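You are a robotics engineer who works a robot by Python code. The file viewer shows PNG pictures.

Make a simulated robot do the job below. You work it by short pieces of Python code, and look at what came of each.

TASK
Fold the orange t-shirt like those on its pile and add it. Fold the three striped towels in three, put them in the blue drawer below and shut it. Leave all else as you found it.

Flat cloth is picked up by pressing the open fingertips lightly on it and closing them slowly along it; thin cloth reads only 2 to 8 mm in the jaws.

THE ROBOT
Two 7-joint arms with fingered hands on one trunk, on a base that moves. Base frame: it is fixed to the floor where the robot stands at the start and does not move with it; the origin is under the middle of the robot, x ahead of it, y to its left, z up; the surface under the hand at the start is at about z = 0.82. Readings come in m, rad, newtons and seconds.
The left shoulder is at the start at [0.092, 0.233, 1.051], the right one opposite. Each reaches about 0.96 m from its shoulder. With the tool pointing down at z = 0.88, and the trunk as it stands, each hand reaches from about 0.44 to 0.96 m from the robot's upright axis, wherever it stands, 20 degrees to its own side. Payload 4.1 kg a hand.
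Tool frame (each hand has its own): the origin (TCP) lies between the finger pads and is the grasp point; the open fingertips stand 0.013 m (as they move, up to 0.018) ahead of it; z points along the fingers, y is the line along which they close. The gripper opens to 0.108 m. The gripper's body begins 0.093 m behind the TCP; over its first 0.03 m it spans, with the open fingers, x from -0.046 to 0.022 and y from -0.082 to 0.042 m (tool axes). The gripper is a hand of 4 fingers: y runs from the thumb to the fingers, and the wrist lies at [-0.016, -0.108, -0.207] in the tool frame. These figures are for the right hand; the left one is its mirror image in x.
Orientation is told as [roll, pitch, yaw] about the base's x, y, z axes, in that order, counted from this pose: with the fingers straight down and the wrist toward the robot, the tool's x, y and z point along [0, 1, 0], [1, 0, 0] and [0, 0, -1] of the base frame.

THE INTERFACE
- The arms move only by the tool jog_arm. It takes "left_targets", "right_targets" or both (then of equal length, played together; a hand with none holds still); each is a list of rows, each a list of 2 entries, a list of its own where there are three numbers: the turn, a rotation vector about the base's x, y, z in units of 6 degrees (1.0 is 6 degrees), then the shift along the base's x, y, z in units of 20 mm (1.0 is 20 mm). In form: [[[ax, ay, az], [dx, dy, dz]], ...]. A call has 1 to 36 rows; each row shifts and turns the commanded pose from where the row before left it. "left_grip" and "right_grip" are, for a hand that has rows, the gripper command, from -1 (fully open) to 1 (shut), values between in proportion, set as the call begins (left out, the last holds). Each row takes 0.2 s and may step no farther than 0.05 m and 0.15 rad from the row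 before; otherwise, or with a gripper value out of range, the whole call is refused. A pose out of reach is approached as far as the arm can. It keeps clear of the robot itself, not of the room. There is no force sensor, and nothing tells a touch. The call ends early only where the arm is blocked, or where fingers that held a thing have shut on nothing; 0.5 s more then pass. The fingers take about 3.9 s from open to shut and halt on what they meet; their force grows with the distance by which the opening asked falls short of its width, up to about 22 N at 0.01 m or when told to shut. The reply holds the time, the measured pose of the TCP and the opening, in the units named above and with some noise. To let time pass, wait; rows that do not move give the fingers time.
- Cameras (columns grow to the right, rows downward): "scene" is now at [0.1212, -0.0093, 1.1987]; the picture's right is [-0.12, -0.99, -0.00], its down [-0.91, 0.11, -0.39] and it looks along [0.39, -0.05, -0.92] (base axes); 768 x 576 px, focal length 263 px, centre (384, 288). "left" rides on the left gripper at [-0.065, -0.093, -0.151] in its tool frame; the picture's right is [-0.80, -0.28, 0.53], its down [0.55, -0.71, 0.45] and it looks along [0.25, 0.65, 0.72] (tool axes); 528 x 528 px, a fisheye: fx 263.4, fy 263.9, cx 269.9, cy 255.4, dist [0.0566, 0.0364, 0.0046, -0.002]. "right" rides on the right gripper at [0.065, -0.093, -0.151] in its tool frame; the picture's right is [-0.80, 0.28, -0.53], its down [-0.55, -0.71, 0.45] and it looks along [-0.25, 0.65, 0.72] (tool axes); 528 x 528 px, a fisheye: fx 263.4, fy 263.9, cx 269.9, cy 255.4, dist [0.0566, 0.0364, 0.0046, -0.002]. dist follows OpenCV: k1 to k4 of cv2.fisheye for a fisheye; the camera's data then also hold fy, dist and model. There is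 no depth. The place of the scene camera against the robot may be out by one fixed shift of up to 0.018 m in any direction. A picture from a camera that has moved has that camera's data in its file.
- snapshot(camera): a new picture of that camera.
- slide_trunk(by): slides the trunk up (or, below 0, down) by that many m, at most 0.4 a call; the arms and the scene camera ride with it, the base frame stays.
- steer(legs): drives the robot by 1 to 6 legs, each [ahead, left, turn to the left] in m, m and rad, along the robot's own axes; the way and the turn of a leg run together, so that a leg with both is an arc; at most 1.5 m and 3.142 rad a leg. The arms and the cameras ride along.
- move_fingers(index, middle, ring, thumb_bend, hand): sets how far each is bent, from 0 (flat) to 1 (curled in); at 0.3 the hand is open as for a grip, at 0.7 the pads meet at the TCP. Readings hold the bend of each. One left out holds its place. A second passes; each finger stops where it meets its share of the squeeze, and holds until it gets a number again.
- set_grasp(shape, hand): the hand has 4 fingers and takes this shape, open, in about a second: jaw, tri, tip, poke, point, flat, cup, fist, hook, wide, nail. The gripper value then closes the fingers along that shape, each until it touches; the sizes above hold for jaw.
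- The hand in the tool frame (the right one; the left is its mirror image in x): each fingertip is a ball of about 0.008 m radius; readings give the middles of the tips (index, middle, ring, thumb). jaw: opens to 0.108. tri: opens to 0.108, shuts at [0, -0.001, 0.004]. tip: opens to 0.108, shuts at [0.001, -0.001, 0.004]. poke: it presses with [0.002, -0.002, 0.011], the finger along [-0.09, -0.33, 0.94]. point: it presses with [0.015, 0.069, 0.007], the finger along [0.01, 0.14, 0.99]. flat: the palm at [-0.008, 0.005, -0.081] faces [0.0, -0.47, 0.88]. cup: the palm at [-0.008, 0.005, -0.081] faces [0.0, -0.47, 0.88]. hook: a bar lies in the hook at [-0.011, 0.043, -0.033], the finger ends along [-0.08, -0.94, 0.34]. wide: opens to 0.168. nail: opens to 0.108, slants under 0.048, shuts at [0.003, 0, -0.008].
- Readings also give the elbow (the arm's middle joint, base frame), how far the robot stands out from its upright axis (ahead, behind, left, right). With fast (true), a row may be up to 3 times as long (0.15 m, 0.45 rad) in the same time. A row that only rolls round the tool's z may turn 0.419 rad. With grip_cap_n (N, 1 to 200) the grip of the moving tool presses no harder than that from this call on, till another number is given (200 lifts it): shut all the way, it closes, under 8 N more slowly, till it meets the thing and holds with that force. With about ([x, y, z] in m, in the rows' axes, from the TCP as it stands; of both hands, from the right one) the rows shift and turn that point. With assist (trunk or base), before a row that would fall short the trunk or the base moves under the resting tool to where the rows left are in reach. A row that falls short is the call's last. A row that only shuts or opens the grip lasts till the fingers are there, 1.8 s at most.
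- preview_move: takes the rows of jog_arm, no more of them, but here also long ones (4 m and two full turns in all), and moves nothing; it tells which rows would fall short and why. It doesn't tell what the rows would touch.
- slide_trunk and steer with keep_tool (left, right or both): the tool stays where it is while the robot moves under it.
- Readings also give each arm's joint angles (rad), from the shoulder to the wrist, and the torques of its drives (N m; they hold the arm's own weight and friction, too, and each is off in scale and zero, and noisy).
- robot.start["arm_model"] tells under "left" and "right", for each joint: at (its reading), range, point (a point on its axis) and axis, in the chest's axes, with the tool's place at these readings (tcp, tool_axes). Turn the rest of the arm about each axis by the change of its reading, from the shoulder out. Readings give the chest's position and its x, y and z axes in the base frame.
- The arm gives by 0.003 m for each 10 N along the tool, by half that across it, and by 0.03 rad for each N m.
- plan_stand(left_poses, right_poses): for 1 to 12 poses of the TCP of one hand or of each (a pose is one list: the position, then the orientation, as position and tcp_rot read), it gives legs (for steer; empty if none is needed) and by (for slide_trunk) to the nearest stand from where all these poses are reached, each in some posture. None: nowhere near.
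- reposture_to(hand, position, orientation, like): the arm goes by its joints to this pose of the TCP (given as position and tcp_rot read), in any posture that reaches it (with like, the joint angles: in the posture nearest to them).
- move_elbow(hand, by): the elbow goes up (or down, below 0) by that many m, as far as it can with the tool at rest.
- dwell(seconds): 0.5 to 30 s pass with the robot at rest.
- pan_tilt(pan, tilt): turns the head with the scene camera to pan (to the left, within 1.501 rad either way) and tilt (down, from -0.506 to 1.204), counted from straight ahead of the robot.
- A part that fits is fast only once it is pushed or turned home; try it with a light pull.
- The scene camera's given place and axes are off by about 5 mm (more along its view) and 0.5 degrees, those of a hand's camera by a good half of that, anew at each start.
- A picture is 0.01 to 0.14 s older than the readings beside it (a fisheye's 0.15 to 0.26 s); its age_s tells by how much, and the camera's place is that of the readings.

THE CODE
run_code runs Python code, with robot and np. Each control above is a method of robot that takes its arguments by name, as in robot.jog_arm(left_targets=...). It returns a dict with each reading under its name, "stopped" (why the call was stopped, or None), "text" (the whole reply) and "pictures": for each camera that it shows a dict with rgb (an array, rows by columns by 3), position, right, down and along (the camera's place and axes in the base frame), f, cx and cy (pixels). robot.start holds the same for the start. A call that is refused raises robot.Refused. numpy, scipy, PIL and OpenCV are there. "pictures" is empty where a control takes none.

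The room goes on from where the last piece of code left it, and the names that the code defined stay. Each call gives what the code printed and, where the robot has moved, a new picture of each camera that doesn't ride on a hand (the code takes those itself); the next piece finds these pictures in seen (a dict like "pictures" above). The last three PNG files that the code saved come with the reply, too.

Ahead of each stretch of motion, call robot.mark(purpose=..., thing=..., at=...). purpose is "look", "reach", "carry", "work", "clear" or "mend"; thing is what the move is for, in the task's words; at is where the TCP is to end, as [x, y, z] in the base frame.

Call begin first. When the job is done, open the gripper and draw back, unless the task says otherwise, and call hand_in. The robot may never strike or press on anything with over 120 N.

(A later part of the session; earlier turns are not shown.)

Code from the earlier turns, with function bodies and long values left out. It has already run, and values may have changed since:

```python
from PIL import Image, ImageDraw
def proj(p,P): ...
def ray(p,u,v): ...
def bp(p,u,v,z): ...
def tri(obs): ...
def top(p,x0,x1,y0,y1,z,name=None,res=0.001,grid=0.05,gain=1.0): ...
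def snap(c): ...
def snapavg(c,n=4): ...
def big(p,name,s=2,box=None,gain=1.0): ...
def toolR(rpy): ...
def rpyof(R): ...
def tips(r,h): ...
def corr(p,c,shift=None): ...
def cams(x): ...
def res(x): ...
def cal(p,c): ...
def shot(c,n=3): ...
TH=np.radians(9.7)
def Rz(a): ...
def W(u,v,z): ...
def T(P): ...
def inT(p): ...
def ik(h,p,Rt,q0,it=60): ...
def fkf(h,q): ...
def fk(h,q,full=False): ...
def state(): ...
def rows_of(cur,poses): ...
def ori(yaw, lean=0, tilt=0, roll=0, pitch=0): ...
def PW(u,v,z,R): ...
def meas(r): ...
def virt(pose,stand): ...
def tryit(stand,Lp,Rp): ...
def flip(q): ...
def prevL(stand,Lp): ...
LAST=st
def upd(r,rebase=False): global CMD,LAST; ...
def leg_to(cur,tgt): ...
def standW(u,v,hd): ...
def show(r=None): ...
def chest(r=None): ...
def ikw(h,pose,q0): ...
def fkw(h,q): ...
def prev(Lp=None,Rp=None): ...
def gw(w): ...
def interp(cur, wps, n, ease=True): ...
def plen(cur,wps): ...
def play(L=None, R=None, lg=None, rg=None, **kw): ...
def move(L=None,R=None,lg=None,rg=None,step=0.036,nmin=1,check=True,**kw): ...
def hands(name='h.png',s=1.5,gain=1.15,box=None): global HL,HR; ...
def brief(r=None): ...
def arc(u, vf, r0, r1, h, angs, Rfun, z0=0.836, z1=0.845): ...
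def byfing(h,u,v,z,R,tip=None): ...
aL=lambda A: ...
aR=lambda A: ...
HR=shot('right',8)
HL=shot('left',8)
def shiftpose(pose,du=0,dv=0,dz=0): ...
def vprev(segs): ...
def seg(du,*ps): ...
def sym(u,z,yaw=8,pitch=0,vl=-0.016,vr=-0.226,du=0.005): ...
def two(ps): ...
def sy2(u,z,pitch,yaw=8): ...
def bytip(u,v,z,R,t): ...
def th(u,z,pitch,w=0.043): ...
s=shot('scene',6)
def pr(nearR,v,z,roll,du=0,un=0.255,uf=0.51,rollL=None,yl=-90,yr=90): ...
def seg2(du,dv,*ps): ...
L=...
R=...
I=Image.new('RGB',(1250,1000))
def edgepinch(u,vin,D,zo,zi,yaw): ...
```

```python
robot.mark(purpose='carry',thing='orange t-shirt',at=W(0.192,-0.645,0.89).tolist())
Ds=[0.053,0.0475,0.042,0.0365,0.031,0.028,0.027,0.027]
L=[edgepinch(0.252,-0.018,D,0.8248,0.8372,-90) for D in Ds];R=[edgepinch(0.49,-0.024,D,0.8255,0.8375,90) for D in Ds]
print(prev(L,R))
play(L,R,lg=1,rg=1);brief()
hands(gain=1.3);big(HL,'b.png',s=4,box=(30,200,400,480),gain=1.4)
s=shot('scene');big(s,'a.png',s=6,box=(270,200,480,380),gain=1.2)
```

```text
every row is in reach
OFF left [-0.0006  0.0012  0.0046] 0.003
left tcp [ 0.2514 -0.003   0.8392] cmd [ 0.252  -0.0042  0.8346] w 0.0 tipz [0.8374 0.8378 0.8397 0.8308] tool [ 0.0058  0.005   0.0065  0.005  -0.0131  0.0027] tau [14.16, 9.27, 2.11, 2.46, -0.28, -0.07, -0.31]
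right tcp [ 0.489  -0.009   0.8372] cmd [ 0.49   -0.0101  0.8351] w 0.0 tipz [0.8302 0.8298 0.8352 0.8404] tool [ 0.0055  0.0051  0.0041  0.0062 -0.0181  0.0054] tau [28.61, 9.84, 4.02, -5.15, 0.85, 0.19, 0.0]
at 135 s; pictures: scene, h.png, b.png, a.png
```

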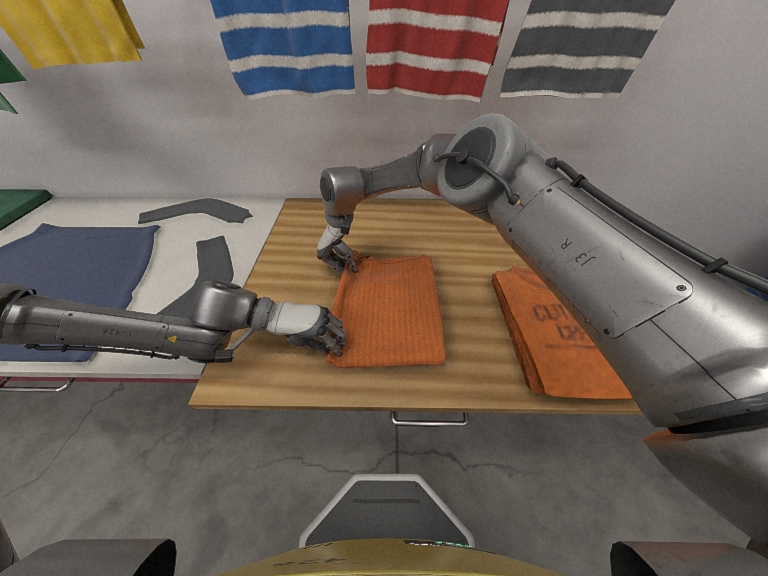

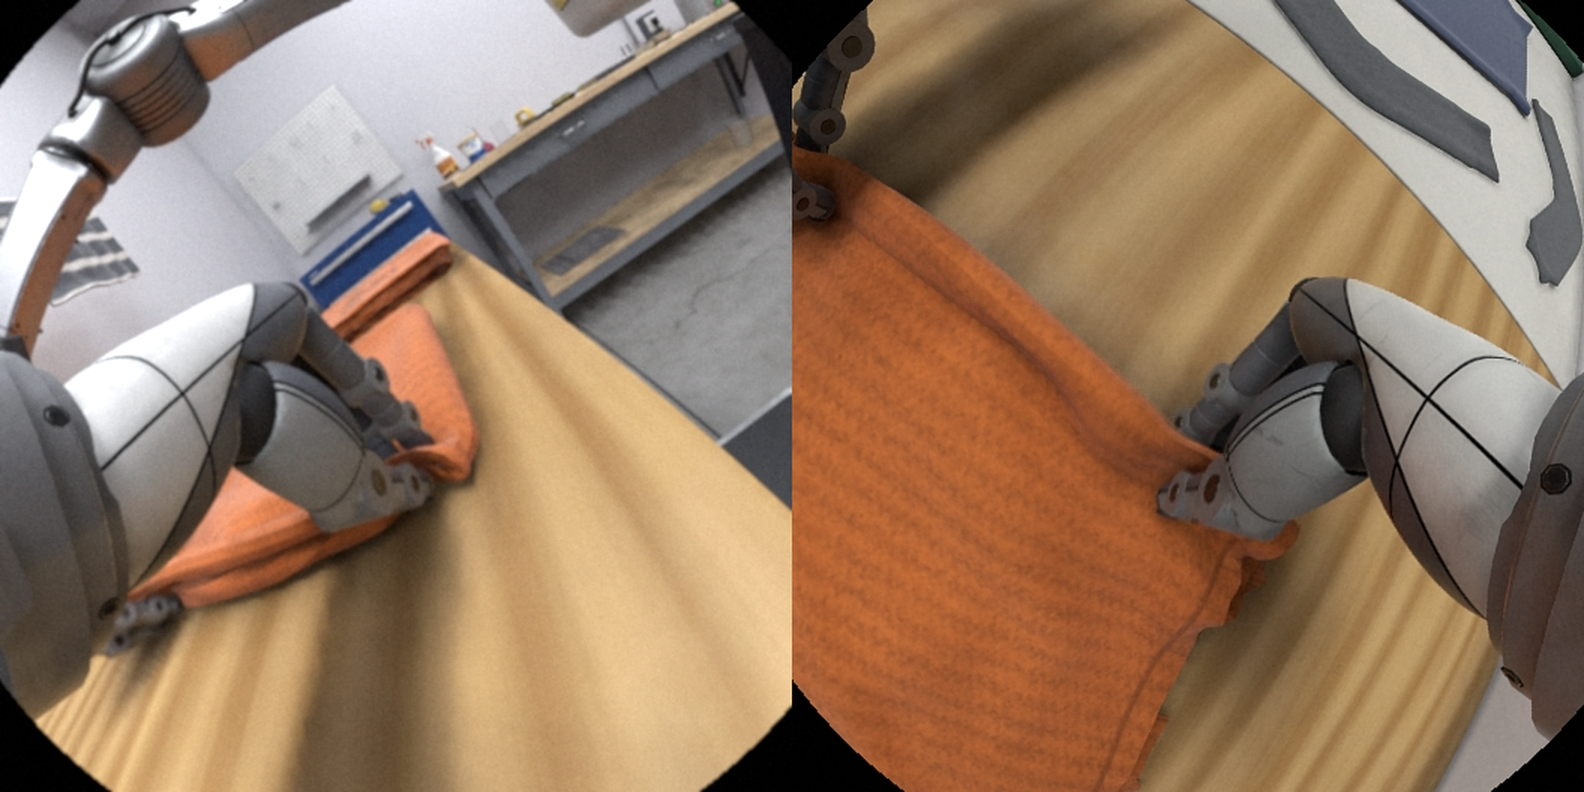

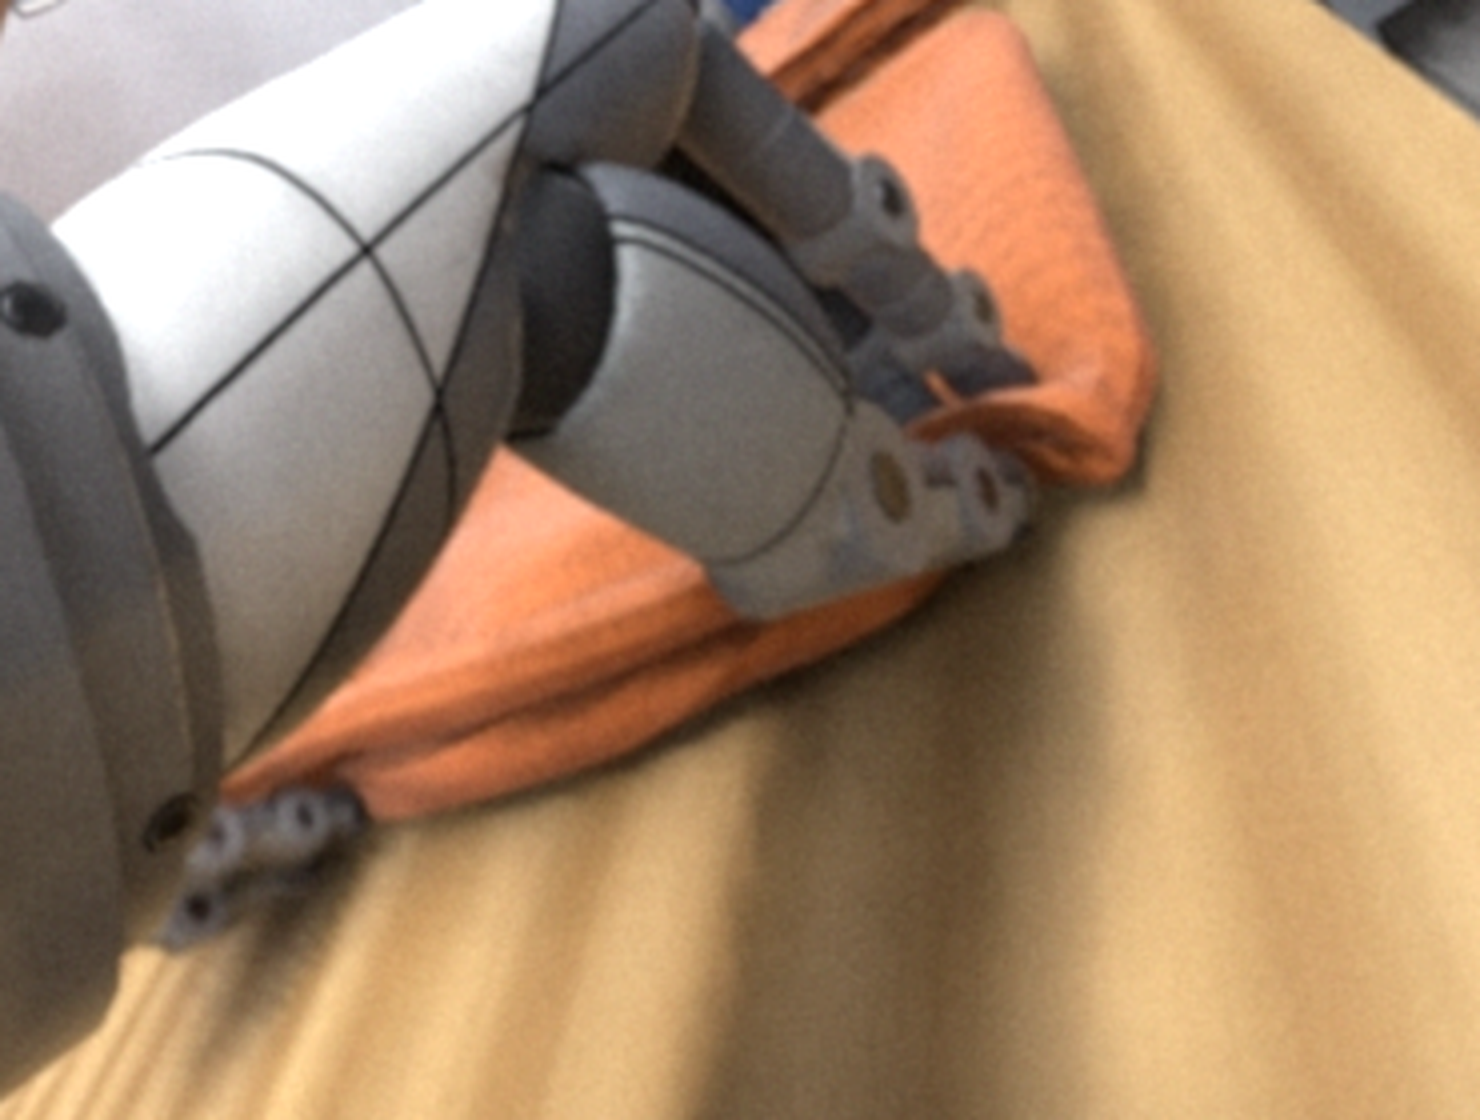

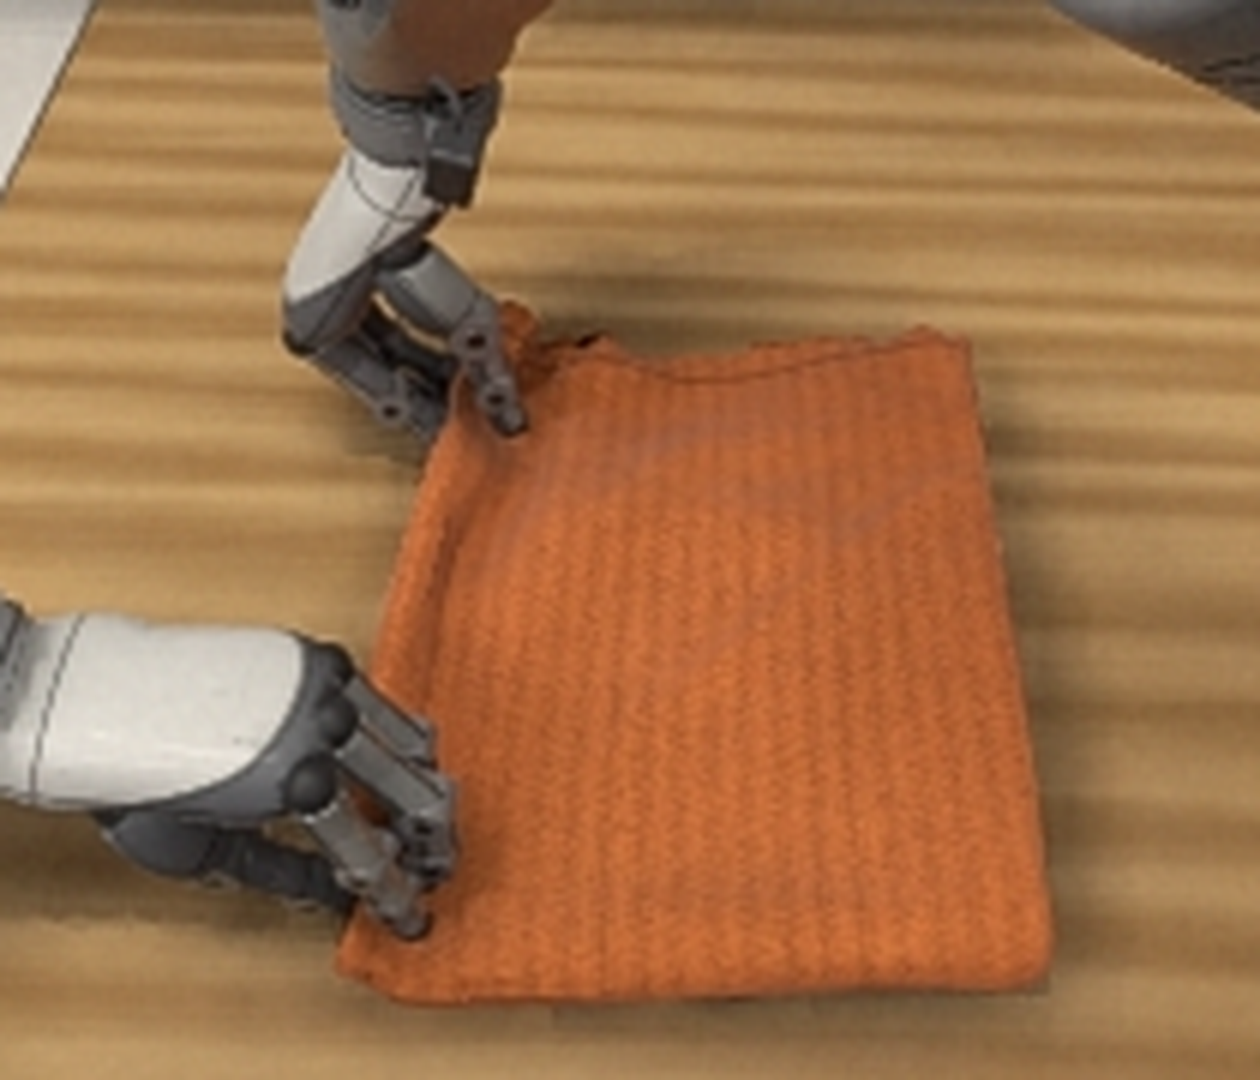

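```python
def fl(v,z,roll,du=0,dvf=-0.006): return PW(0.252+du,v,z,ori(-90,roll=roll)),PW(0.49+du,v+dvf,z,ori(90,roll=roll))
move(*two([fl(-0.006,0.86,-26),fl(-0.022,0.915,-20)]),step=0.016);brief()
hands(gain=1.3);big(HL,'b.png',s=4,box=(30,200,400,480),gain=1.4)
s=shot('scene');big(s,'a.png',s=6,box=(270,200,480,380),gain=1.2)
```

```text
left tcp [ 0.2517 -0.0233  0.9158] cmd [ 0.252 -0.022  0.915] w 0.0 tipz [0.9125 0.9114 0.916  0.908 ] tool [ 0.0037  0.0049  0.0042  0.0062 -0.0124  0.0038] tau [17.74, 5.46, 3.87, 3.13, -0.03, 0.78, -0.11]
right tcp [ 0.4902 -0.0282  0.9157] cmd [ 0.49  -0.028  0.915] w 0.0 tipz [0.9099 0.9082 0.9148 0.9161] tool [ 0.0039  0.0047  0.0047  0.0063 -0.0139  0.0047] tau [29.95, 10.52, 6.45, -4.79, 1.15, -0.09, 0.04]
at 137 s; pictures: scene, h.png, b.png, a.png
```

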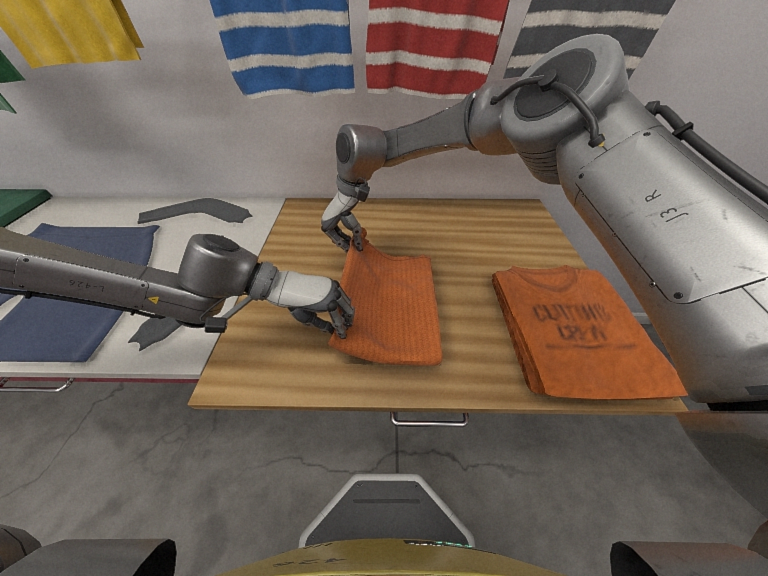

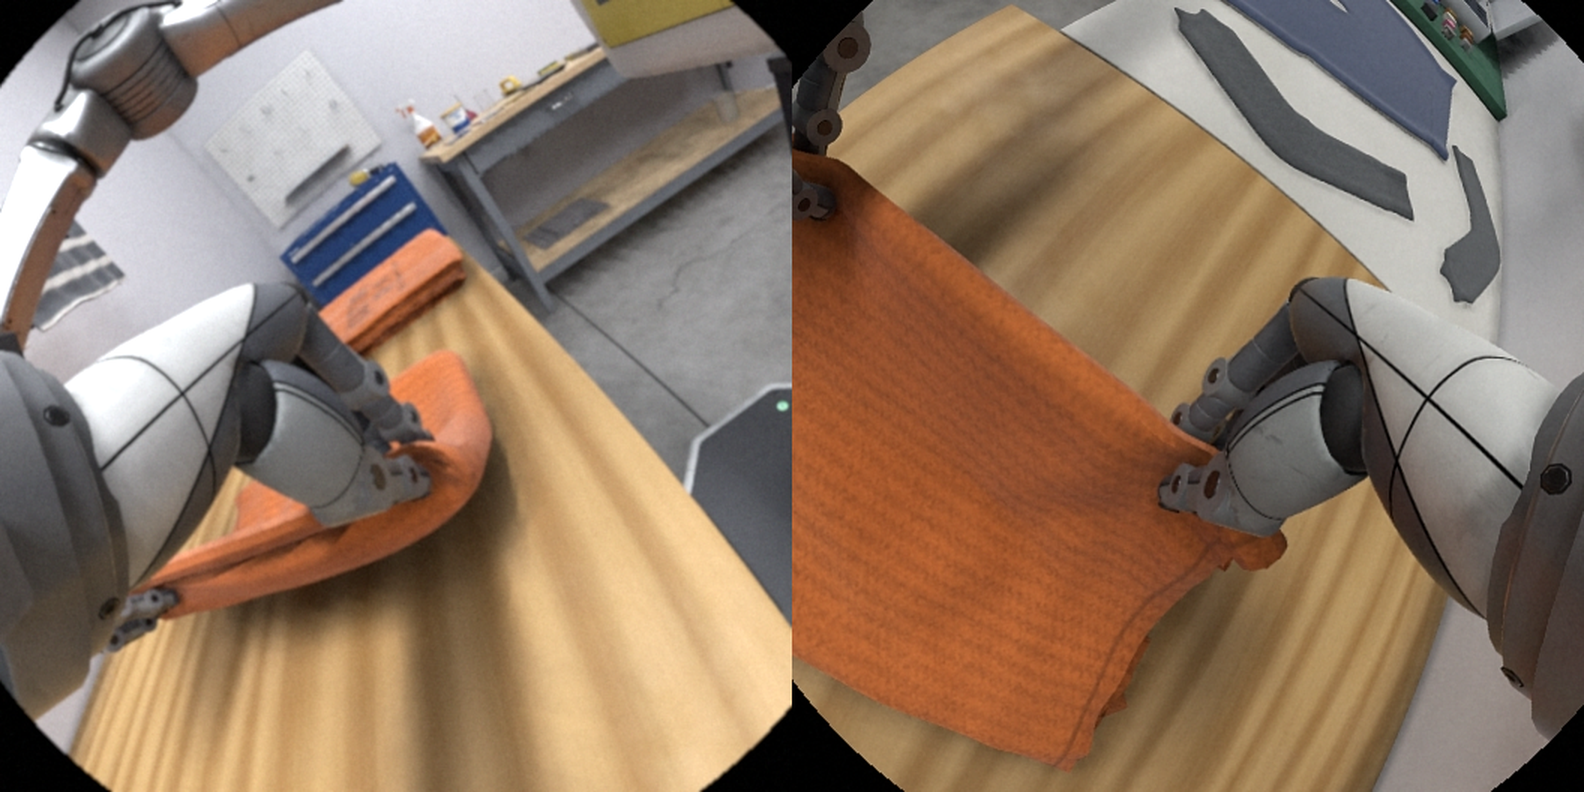

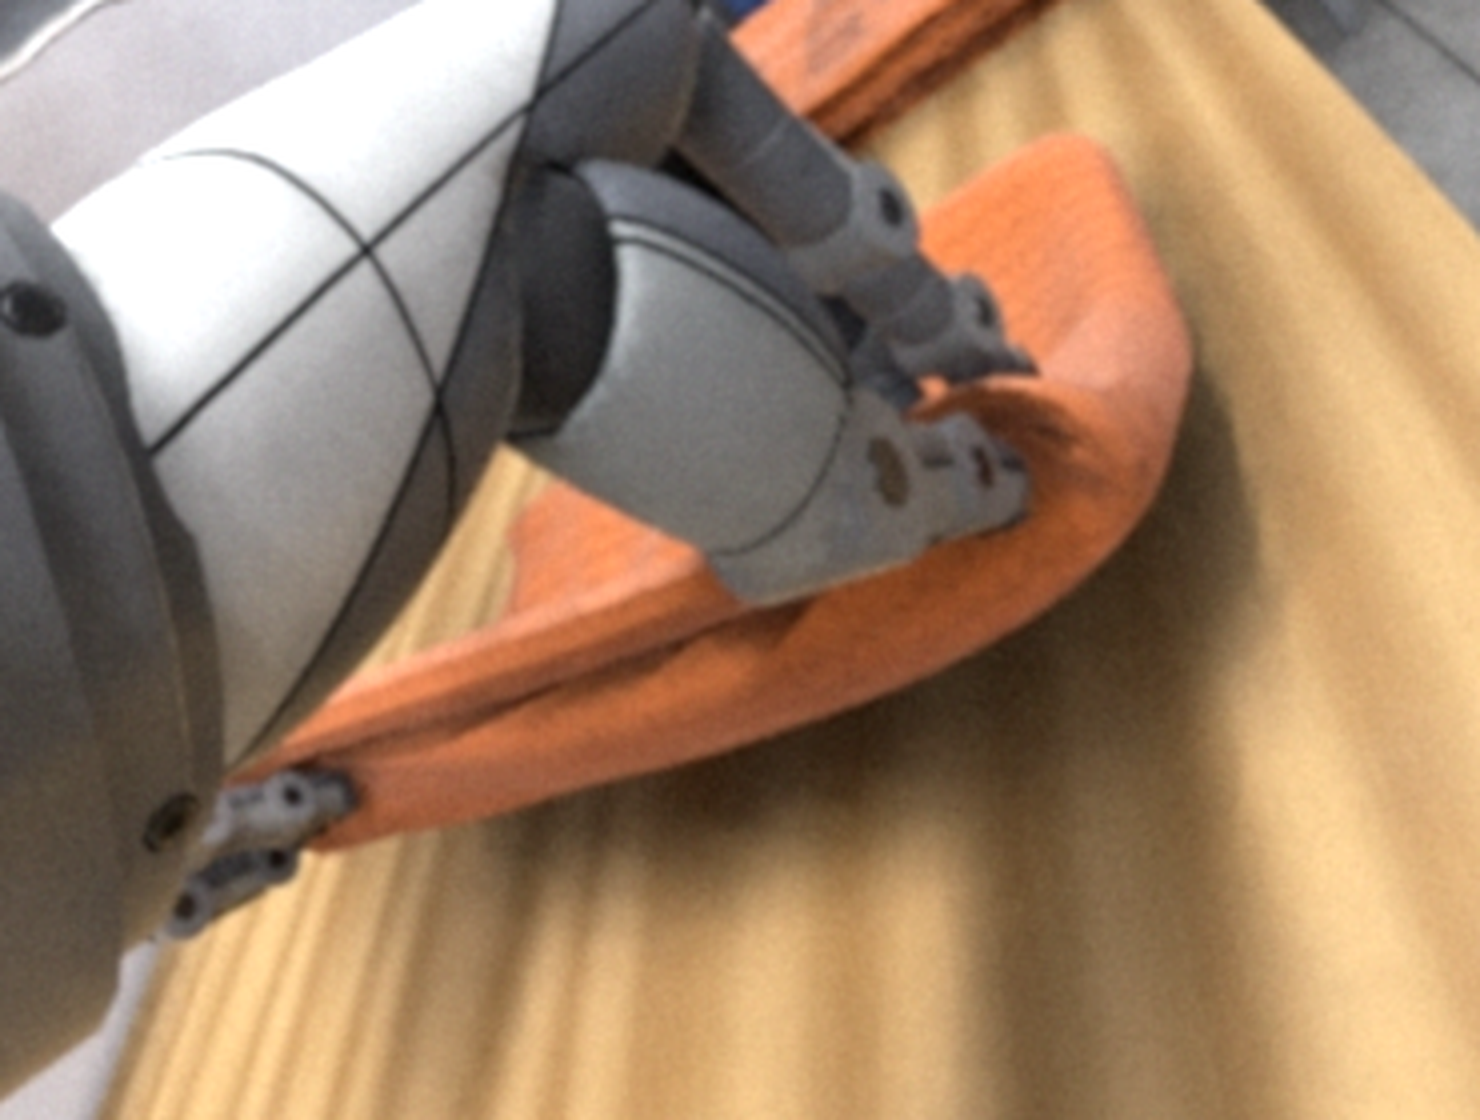

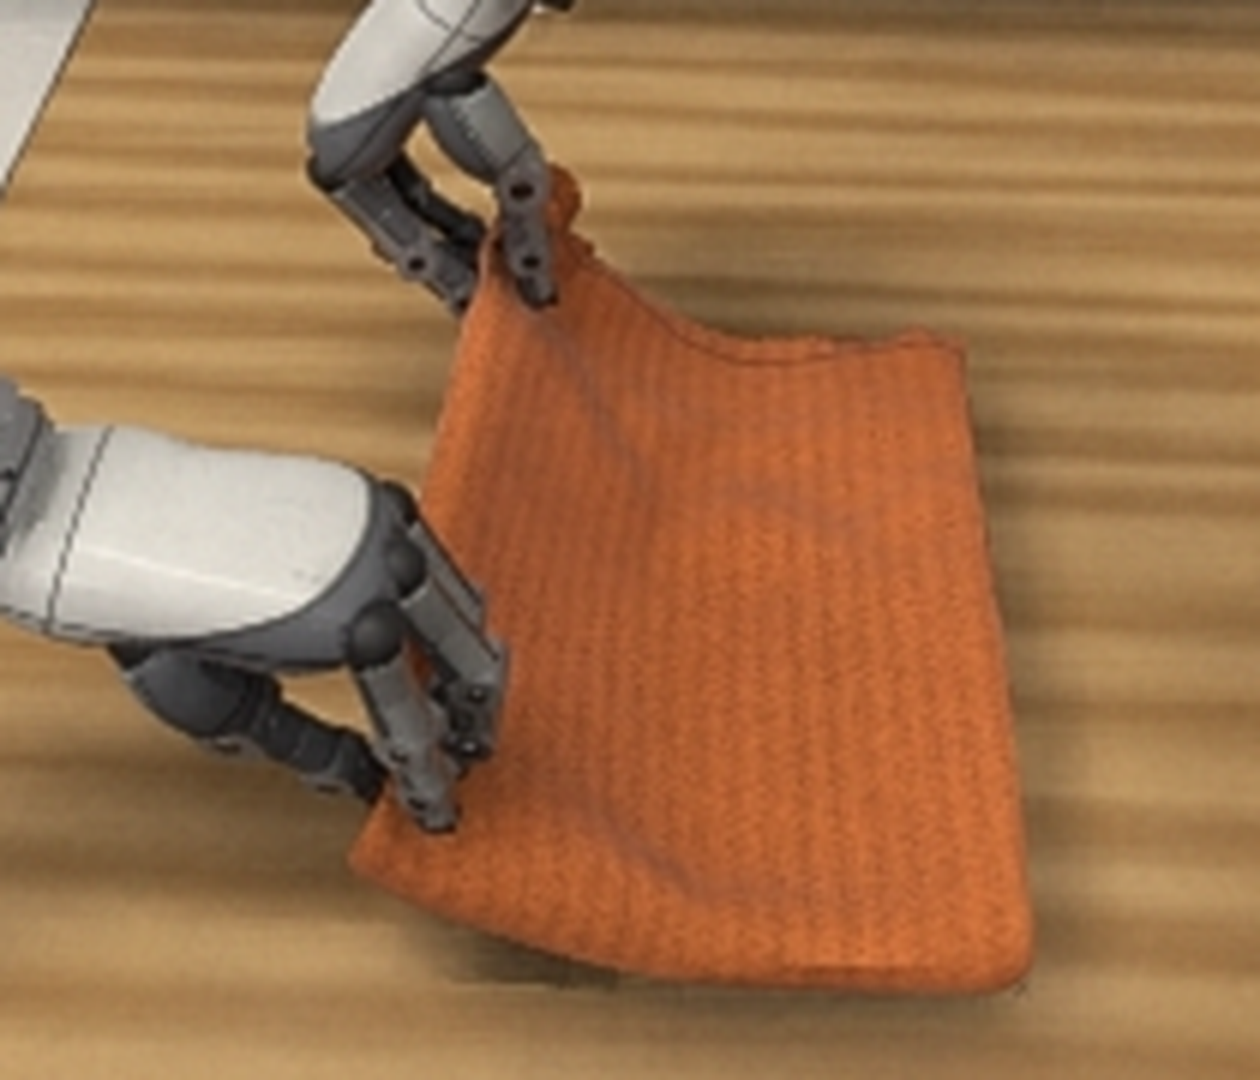

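```python
up=[fl(-0.045,0.99,-13),fl(-0.065,1.06,-5),fl(-0.07,1.125,0)]
print(vprev([seg2(0,0,*up),seg2(-0.06,-0.33,fl(-0.40,1.125,0,-0.06),fl(-0.42,1.09,10,-0.06),fl(-0.57,1.0,40,-0.06),fl(-0.645,0.895,55,-0.06))]))
move(*two(up),step=0.028)
hands(gain=1.3)
s=shot('scene');big(s,'a.png',s=4,box=(250,120,520,400),gain=1.2);brief()
```

```text
left hand would fall short: row 7 (row 7: the arm would meet the robot's body; short by 0.051 m and 0.105 rad; another posture of the arm reaches the last pose; with assist the robot looks for a place from which the rows are in reach)
left tcp [ 0.2515 -0.0708  1.1255] cmd [ 0.252 -0.07   1.125] w 0.0 tipz [1.1207 1.1208 1.1245 1.1217] tool [ 0.0038  0.0048  0.004   0.0048 -0.0124  0.0038] tau [16.81, -2.12, 3.18, -2.21, 0.78, -0.2, -0.24]
right tcp [ 0.4896 -0.0761  1.1259] cmd [ 0.49  -0.076  1.125] w 0.0 tipz [1.1212 1.1197 1.125  1.1223] tool [ 0.0039  0.0047  0.0058  0.0062 -0.0128  0.0036] tau [29.33, 8.47, 9.16, -4.24, 1.56, -0.13, 0.01]
at 140 s; pictures: scene, h.png, a.png
```

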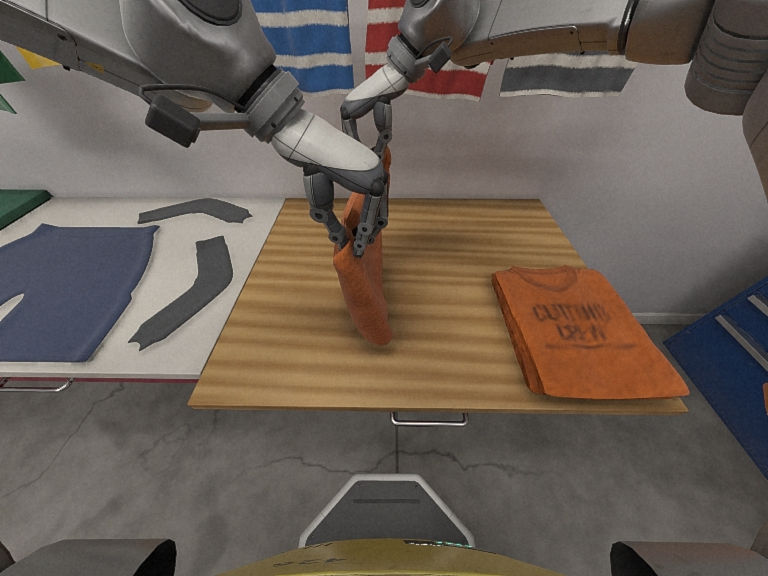

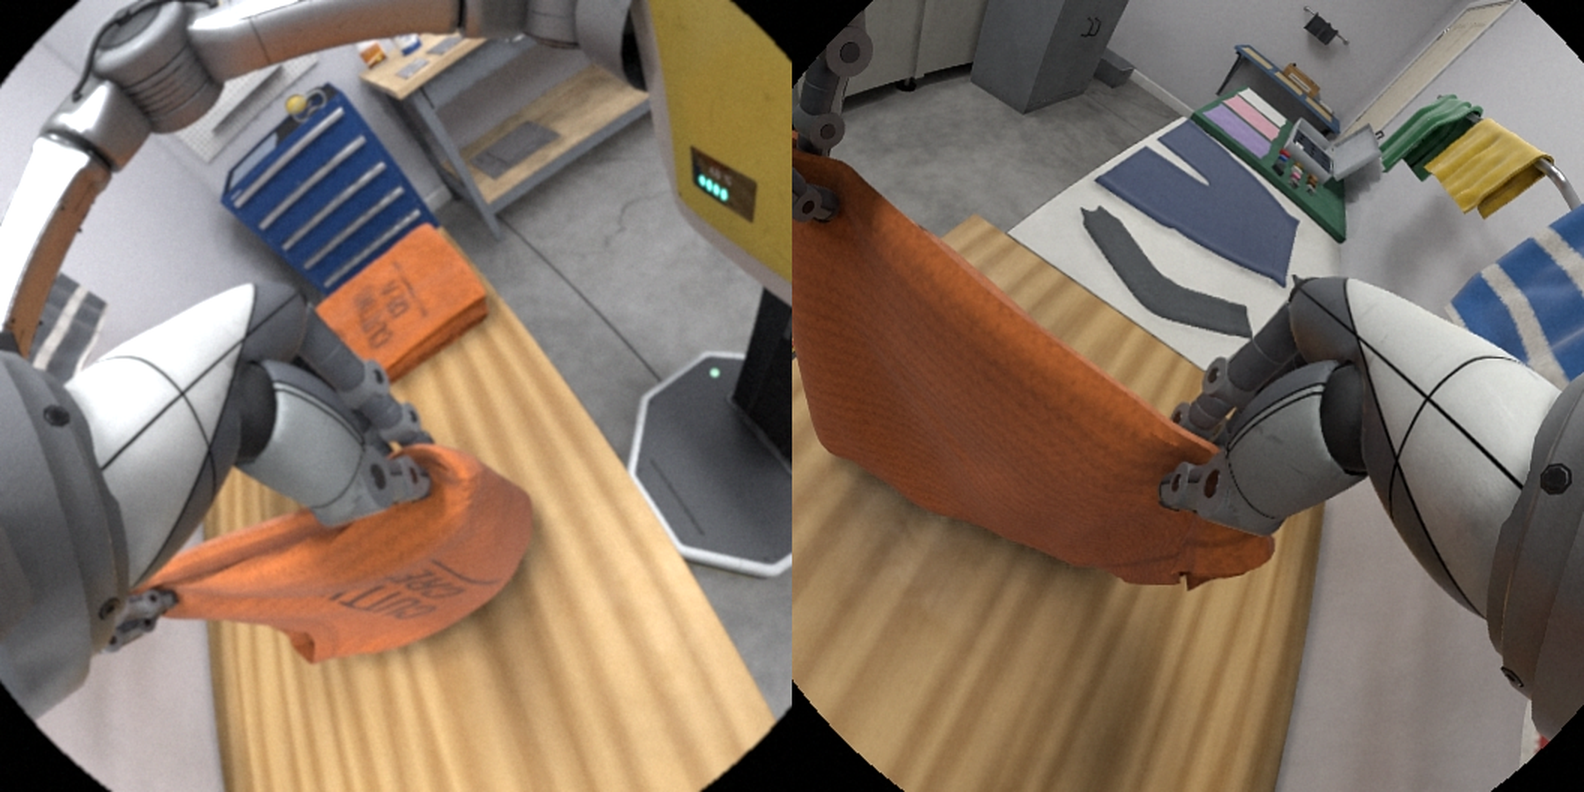

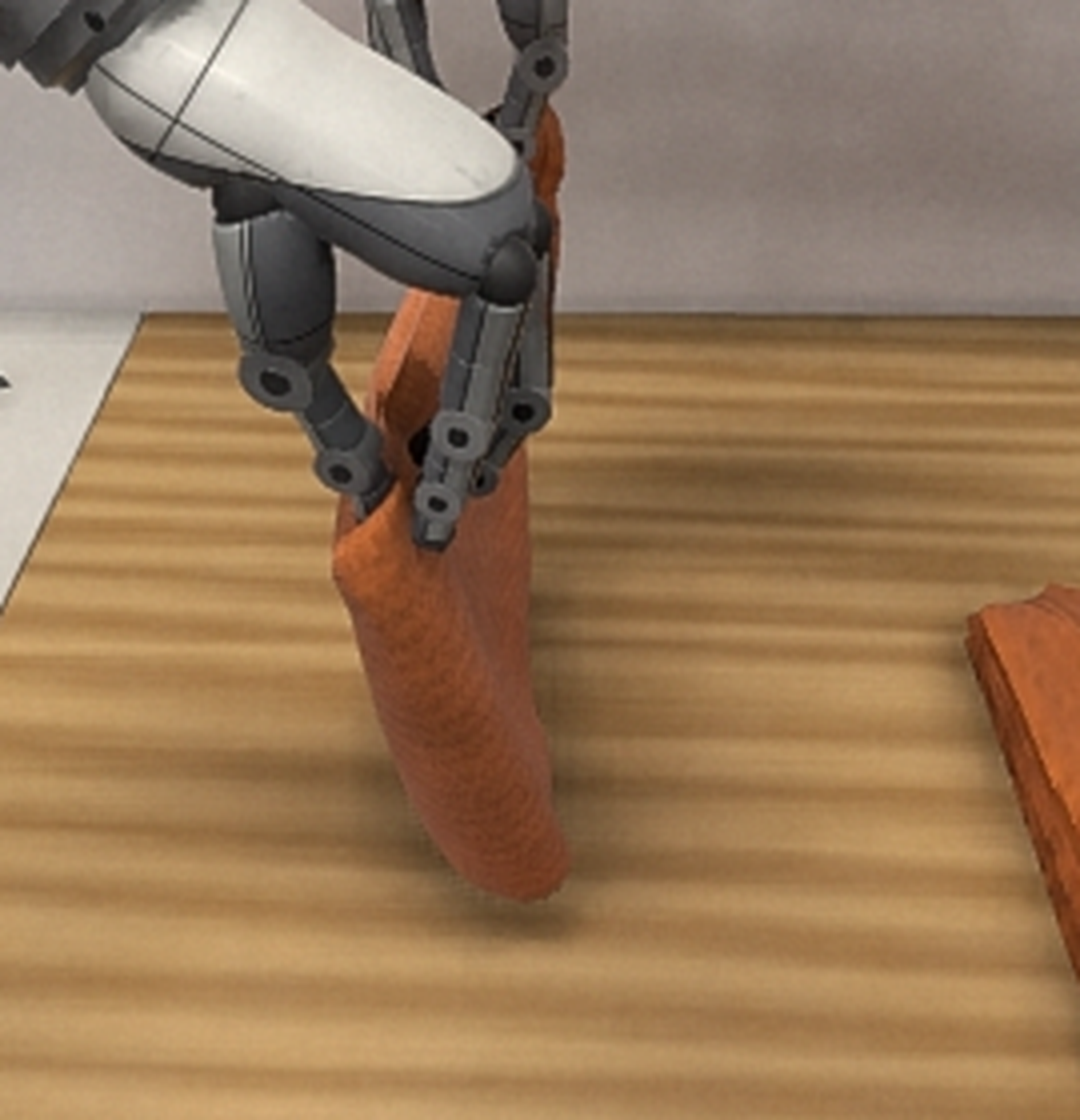

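```python
a,b,c=inT(s),inT(HL),inT(HR)
print(tri([(a,382.5,345),(c,25,300)]),tri([(a,383,343),(b,530/1.5,497/1.5),(c,25,297)]))
for z in(0.86,0.88): print(bp(c,(1120-792)/1.5,578/1.5,z),bp(b,315/1.5,660/1.5,z))
def fl(v,z,roll,du=0,dvf=-0.006,rl=None,yl=-90): return PW(0.252+du,v,z,ori(yl,roll=roll if rl is None else rl)),PW(0.49+du,v+dvf,z,ori(90,roll=roll))
for dv,rl in[(-0.31,45),(-0.31,38),(-0.34,50),(-0.34,45),(-0.38,55)]:
    print(dv,rl,vprev([seg2(-0.06,dv,fl(-0.40,1.125,0,-0.06),fl(-0.42,1.09,10,-0.06),fl(-0.5,1.05,25,-0.06),fl(-0.57,1.0,40,-0.06,rl=rl*0.7),fl(-0.645,0.895,58,-0.06,rl=rl),fl(-0.67,0.91,58,-0.06,rl=rl))]))
```

```text
(array([ 0.2576, -0.1121,  0.8501]), [[3.0, 0.4], [3.2, -3.3]]) (array([ 0.2525, -0.1127,  0.8587]), [[2.8, 2.6], [-4.1, 4.0], [-1.2, -4.0]])
[ 0.5723 -0.0812  0.86  ] [ 0.5847 -0.0433  0.86  ]
[ 0.5653 -0.0851  0.88  ] [ 0.5654 -0.04    0.88  ]
-0.31 45 left hand would fall short: row 5, 6 (row 5: the arm would meet the robot's body; short by 0.031 m and 0.052 rad; no clear posture reaches the last pose from here; it does with the base -0.071 m ahead and -0.071 to the left; it does with the tool turned by [-0.157, -0.157, -0.14] rad about the base axes; with assist the robot looks for a place from which the rows are in reach)
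-0.31 38 left hand would fall short: row 5, 6 (row 5: the arm would meet the robot's body; short by 0.008 m and 0.017 rad; another posture of the arm reaches the last pose; with assist the robot looks for a place from which the rows are in reach)
-0.34 50 left hand would fall short: row 5, 6 (row 5: the arm would meet the robot's body; short by 0.03 m and 0.052 rad; another posture of the arm reaches the last pose; with assist the robot looks for a place from which the rows are in reach)
-0.34 45 left hand would fall short: row 5, 6 (row 5: the arm would meet the robot's body; short by 0.009 m and 0.017 rad; another posture of the arm reaches the last pose; with assist the robot looks for a place from which the rows are in reach)
-0.38 55 left hand would fall short: row 5, 6 (row 5: the arm would meet the robot's body; short by 0.016 m and 0.035 rad; another posture of the arm reaches the last pose; with assist the robot looks for a place from which the rows are in reach)
at 140 s; pictures: scene
```

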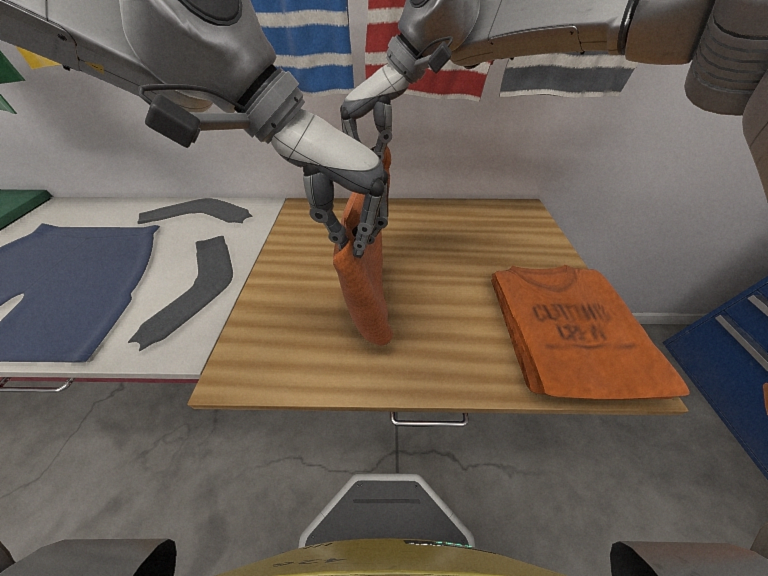

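```python
move(*two([fl(-0.04,1.14,0,dvf=-0.03)]),nmin=3)
b0=LAST['robot x, y, heading'];t0=T([b0[0],b0[1],0])
upd(robot.steer(legs=[leg_to(np.array(b0),standW(t0[0]-0.062,t0[1]-0.335,np.degrees(b0[2]-TH)))]),True)
show();hands(gain=1.3)
s=shot('scene');big(s,'a.png',s=4,box=(270,120,560,420),gain=1.2)
```

```text
t 144.4 base [-0.234 -0.451] 0.8 chest z 1.1528
left tcp [ 0.1899 -0.3667  1.1409] cmd [ 0.1899 -0.3667  1.1409] rpy [  0.1   0.1 -89.9] w 0.0 bend [0.69, 0.7, 0.71, 0.68]
   tips [[0.1812, -0.3705, 1.1361], [0.2007, -0.3707, 1.1361], [0.2173, -0.367, 1.1399], [0.1897, -0.3543, 1.1371]] 
   q [2.403, 1.239, -2.232, 2.124, -0.374, 0.693, 2.114] tau [16.14, -4.25, 4.0, -2.65, 1.06, -0.06, -0.14]
right tcp [ 0.4279 -0.3955  1.1413] cmd [ 0.4279 -0.3955  1.1413] rpy [-0.   0.1 90.1] w 0.0 bend [0.7, 0.7, 0.71, 0.69]
   tips [[0.4176, -0.3904, 1.1359], [0.4411, -0.3897, 1.1351], [0.4556, -0.3953, 1.1404], [0.4279, -0.4084, 1.1377]] 
   q [1.97, 0.682, -1.847, 1.122, -0.403, 1.054, 2.086] tau [28.39, 8.14, 8.95, -5.02, 1.49, -0.2, -0.05]
at 145 s; pictures: scene, h.png, a.png
```

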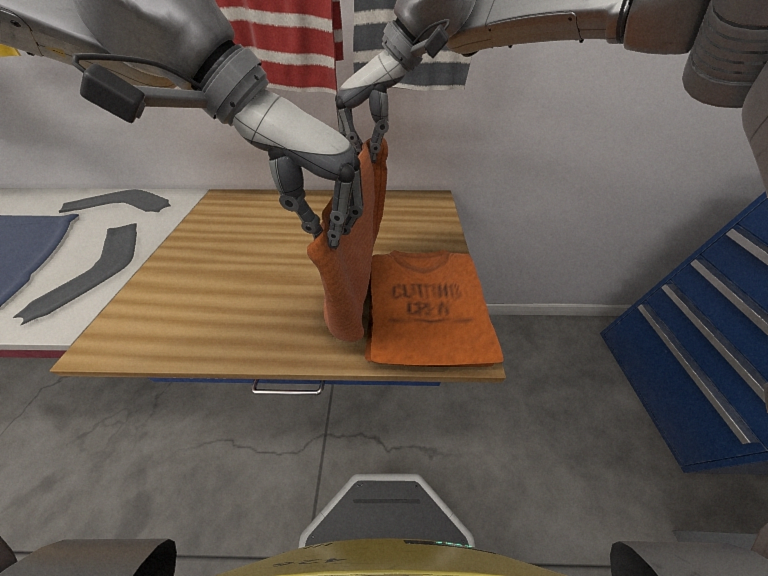

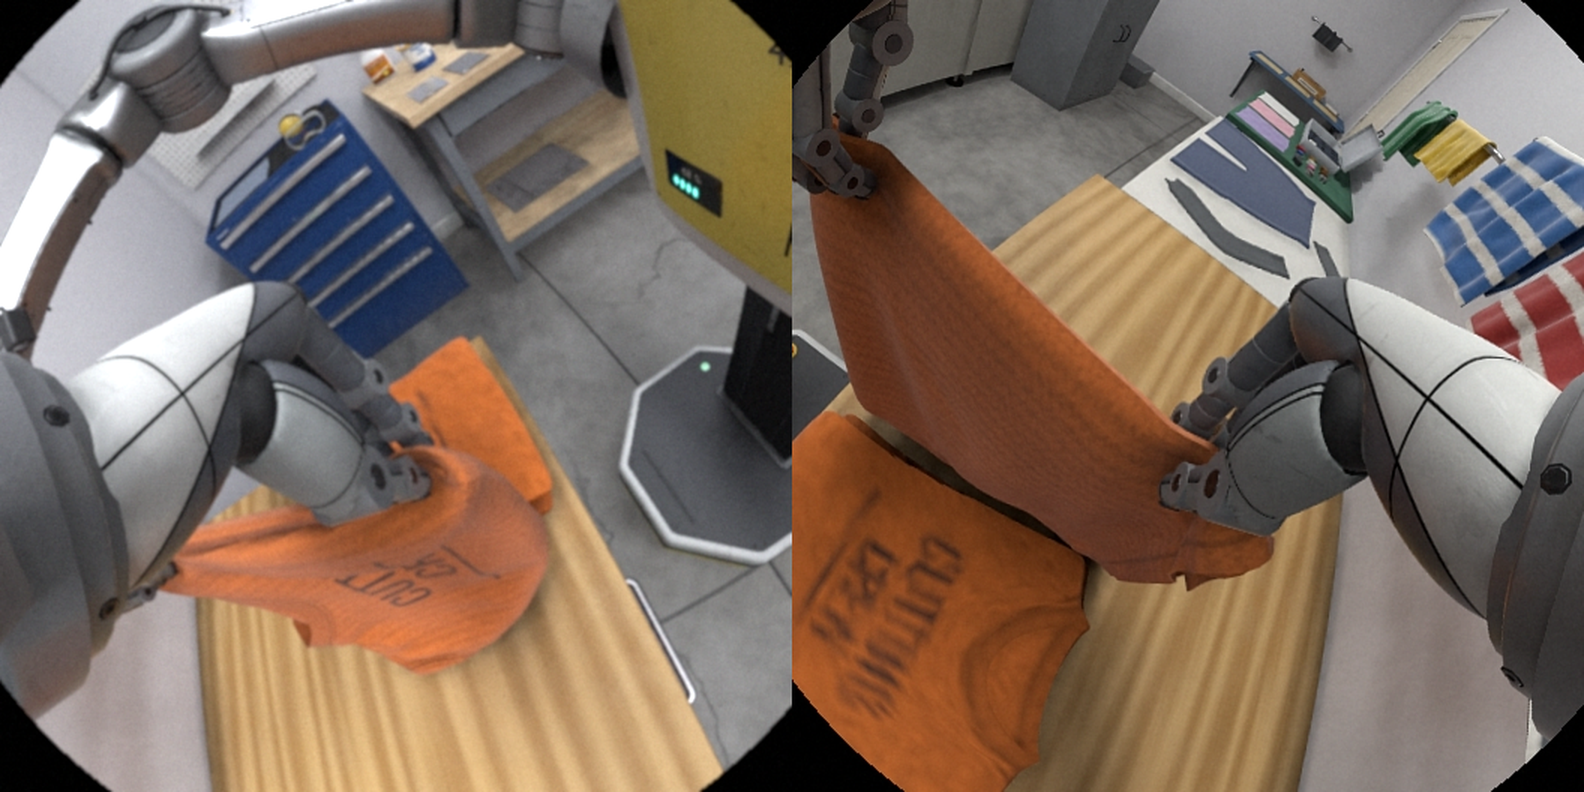

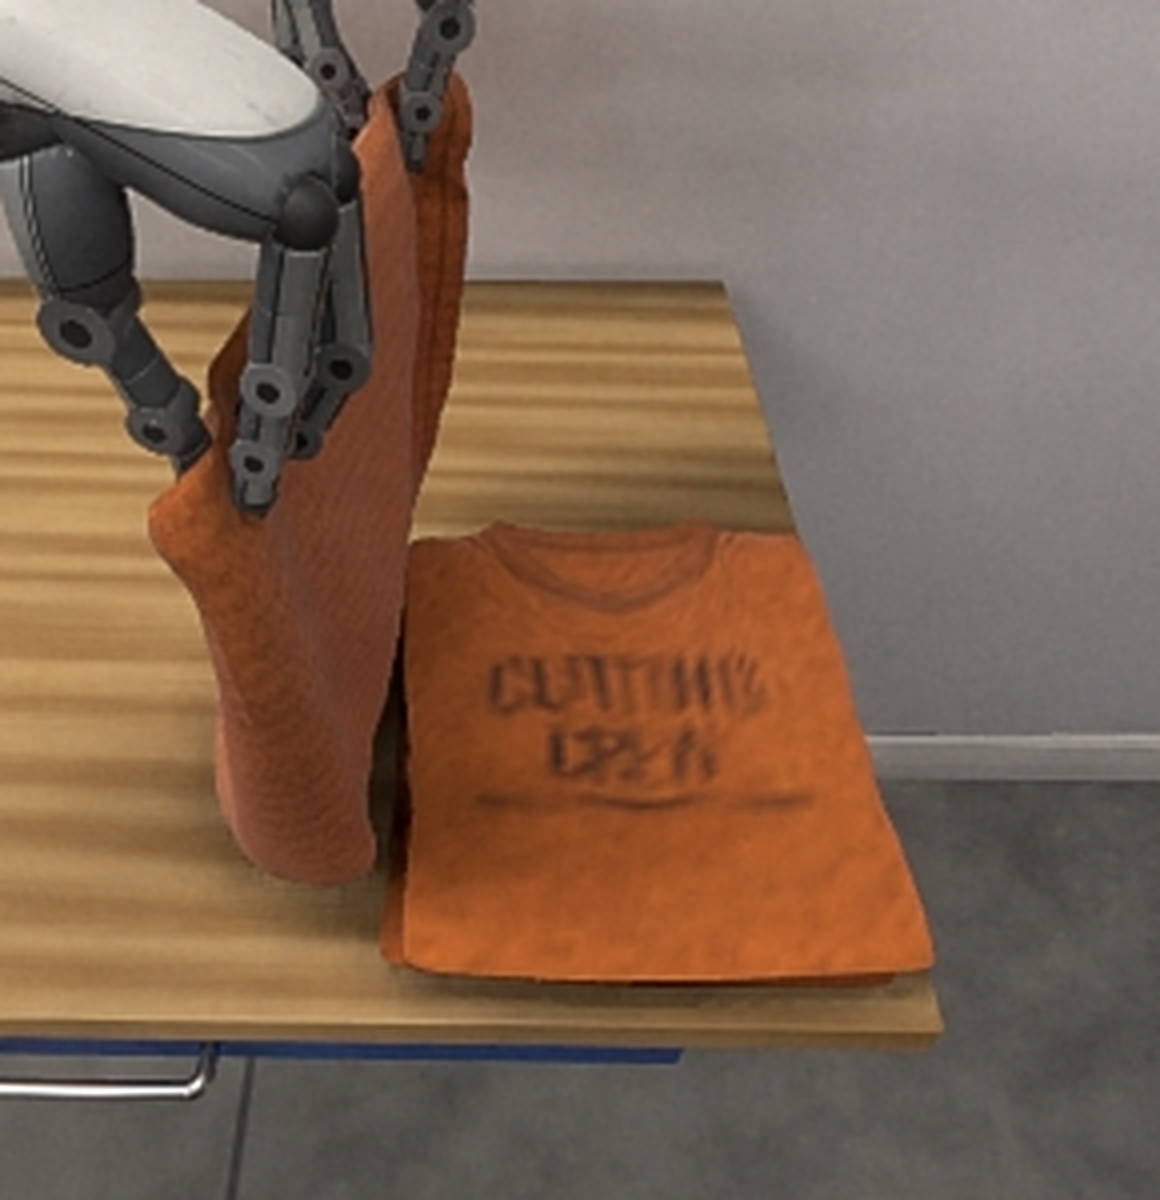

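```python
hands(gain=1.3);s=shot('scene',5)
a,b,c=inT(s),inT(HL),inT(HR)
print('bottom near',tri([(a,270+372/4,120+862/4),(c,(860-792)/1.5,403/1.5)]))
for z in(0.84,0.86,0.88): print(z,bp(c,(1120-792)/1.5,581/1.5,z),bp(c,(965-792)/1.5,480/1.5,z),bp(b,428/1.5,673/1.5,z),bp(b,500/1.5,632/1.5,z))
top(a,0.1,0.6,-0.75,-0.25,0.856,'t2.png',res=0.0007,gain=1.2,grid=0.02)
big(HL,'b.png',s=4,box=(80,260,400,480),gain=1.3);big(HR,'c.png',s=4,box=(0,80,360,420),gain=1.6)
```

```text
bottom near (array([ 0.1969, -0.3908,  0.8887]), [[-1.0, -0.2], [-1.0, 1.0]])
0.84 [ 0.5244 -0.3961  0.84  ] [ 0.3194 -0.3817  0.84  ] [ 0.3845 -0.2831  0.84  ] [ 0.2825 -0.2978  0.84  ]
0.86 [ 0.5173 -0.3999  0.86  ] [ 0.3215 -0.3861  0.86  ] [ 0.3729 -0.2826  0.86  ] [ 0.2753 -0.2967  0.86  ]
0.88 [ 0.5102 -0.4037  0.88  ] [ 0.3235 -0.3905  0.88  ] [ 0.3612 -0.2822  0.88  ] [ 0.2682 -0.2956  0.88  ]
at 145 s; pictures: t2.png, b.png, c.png
```

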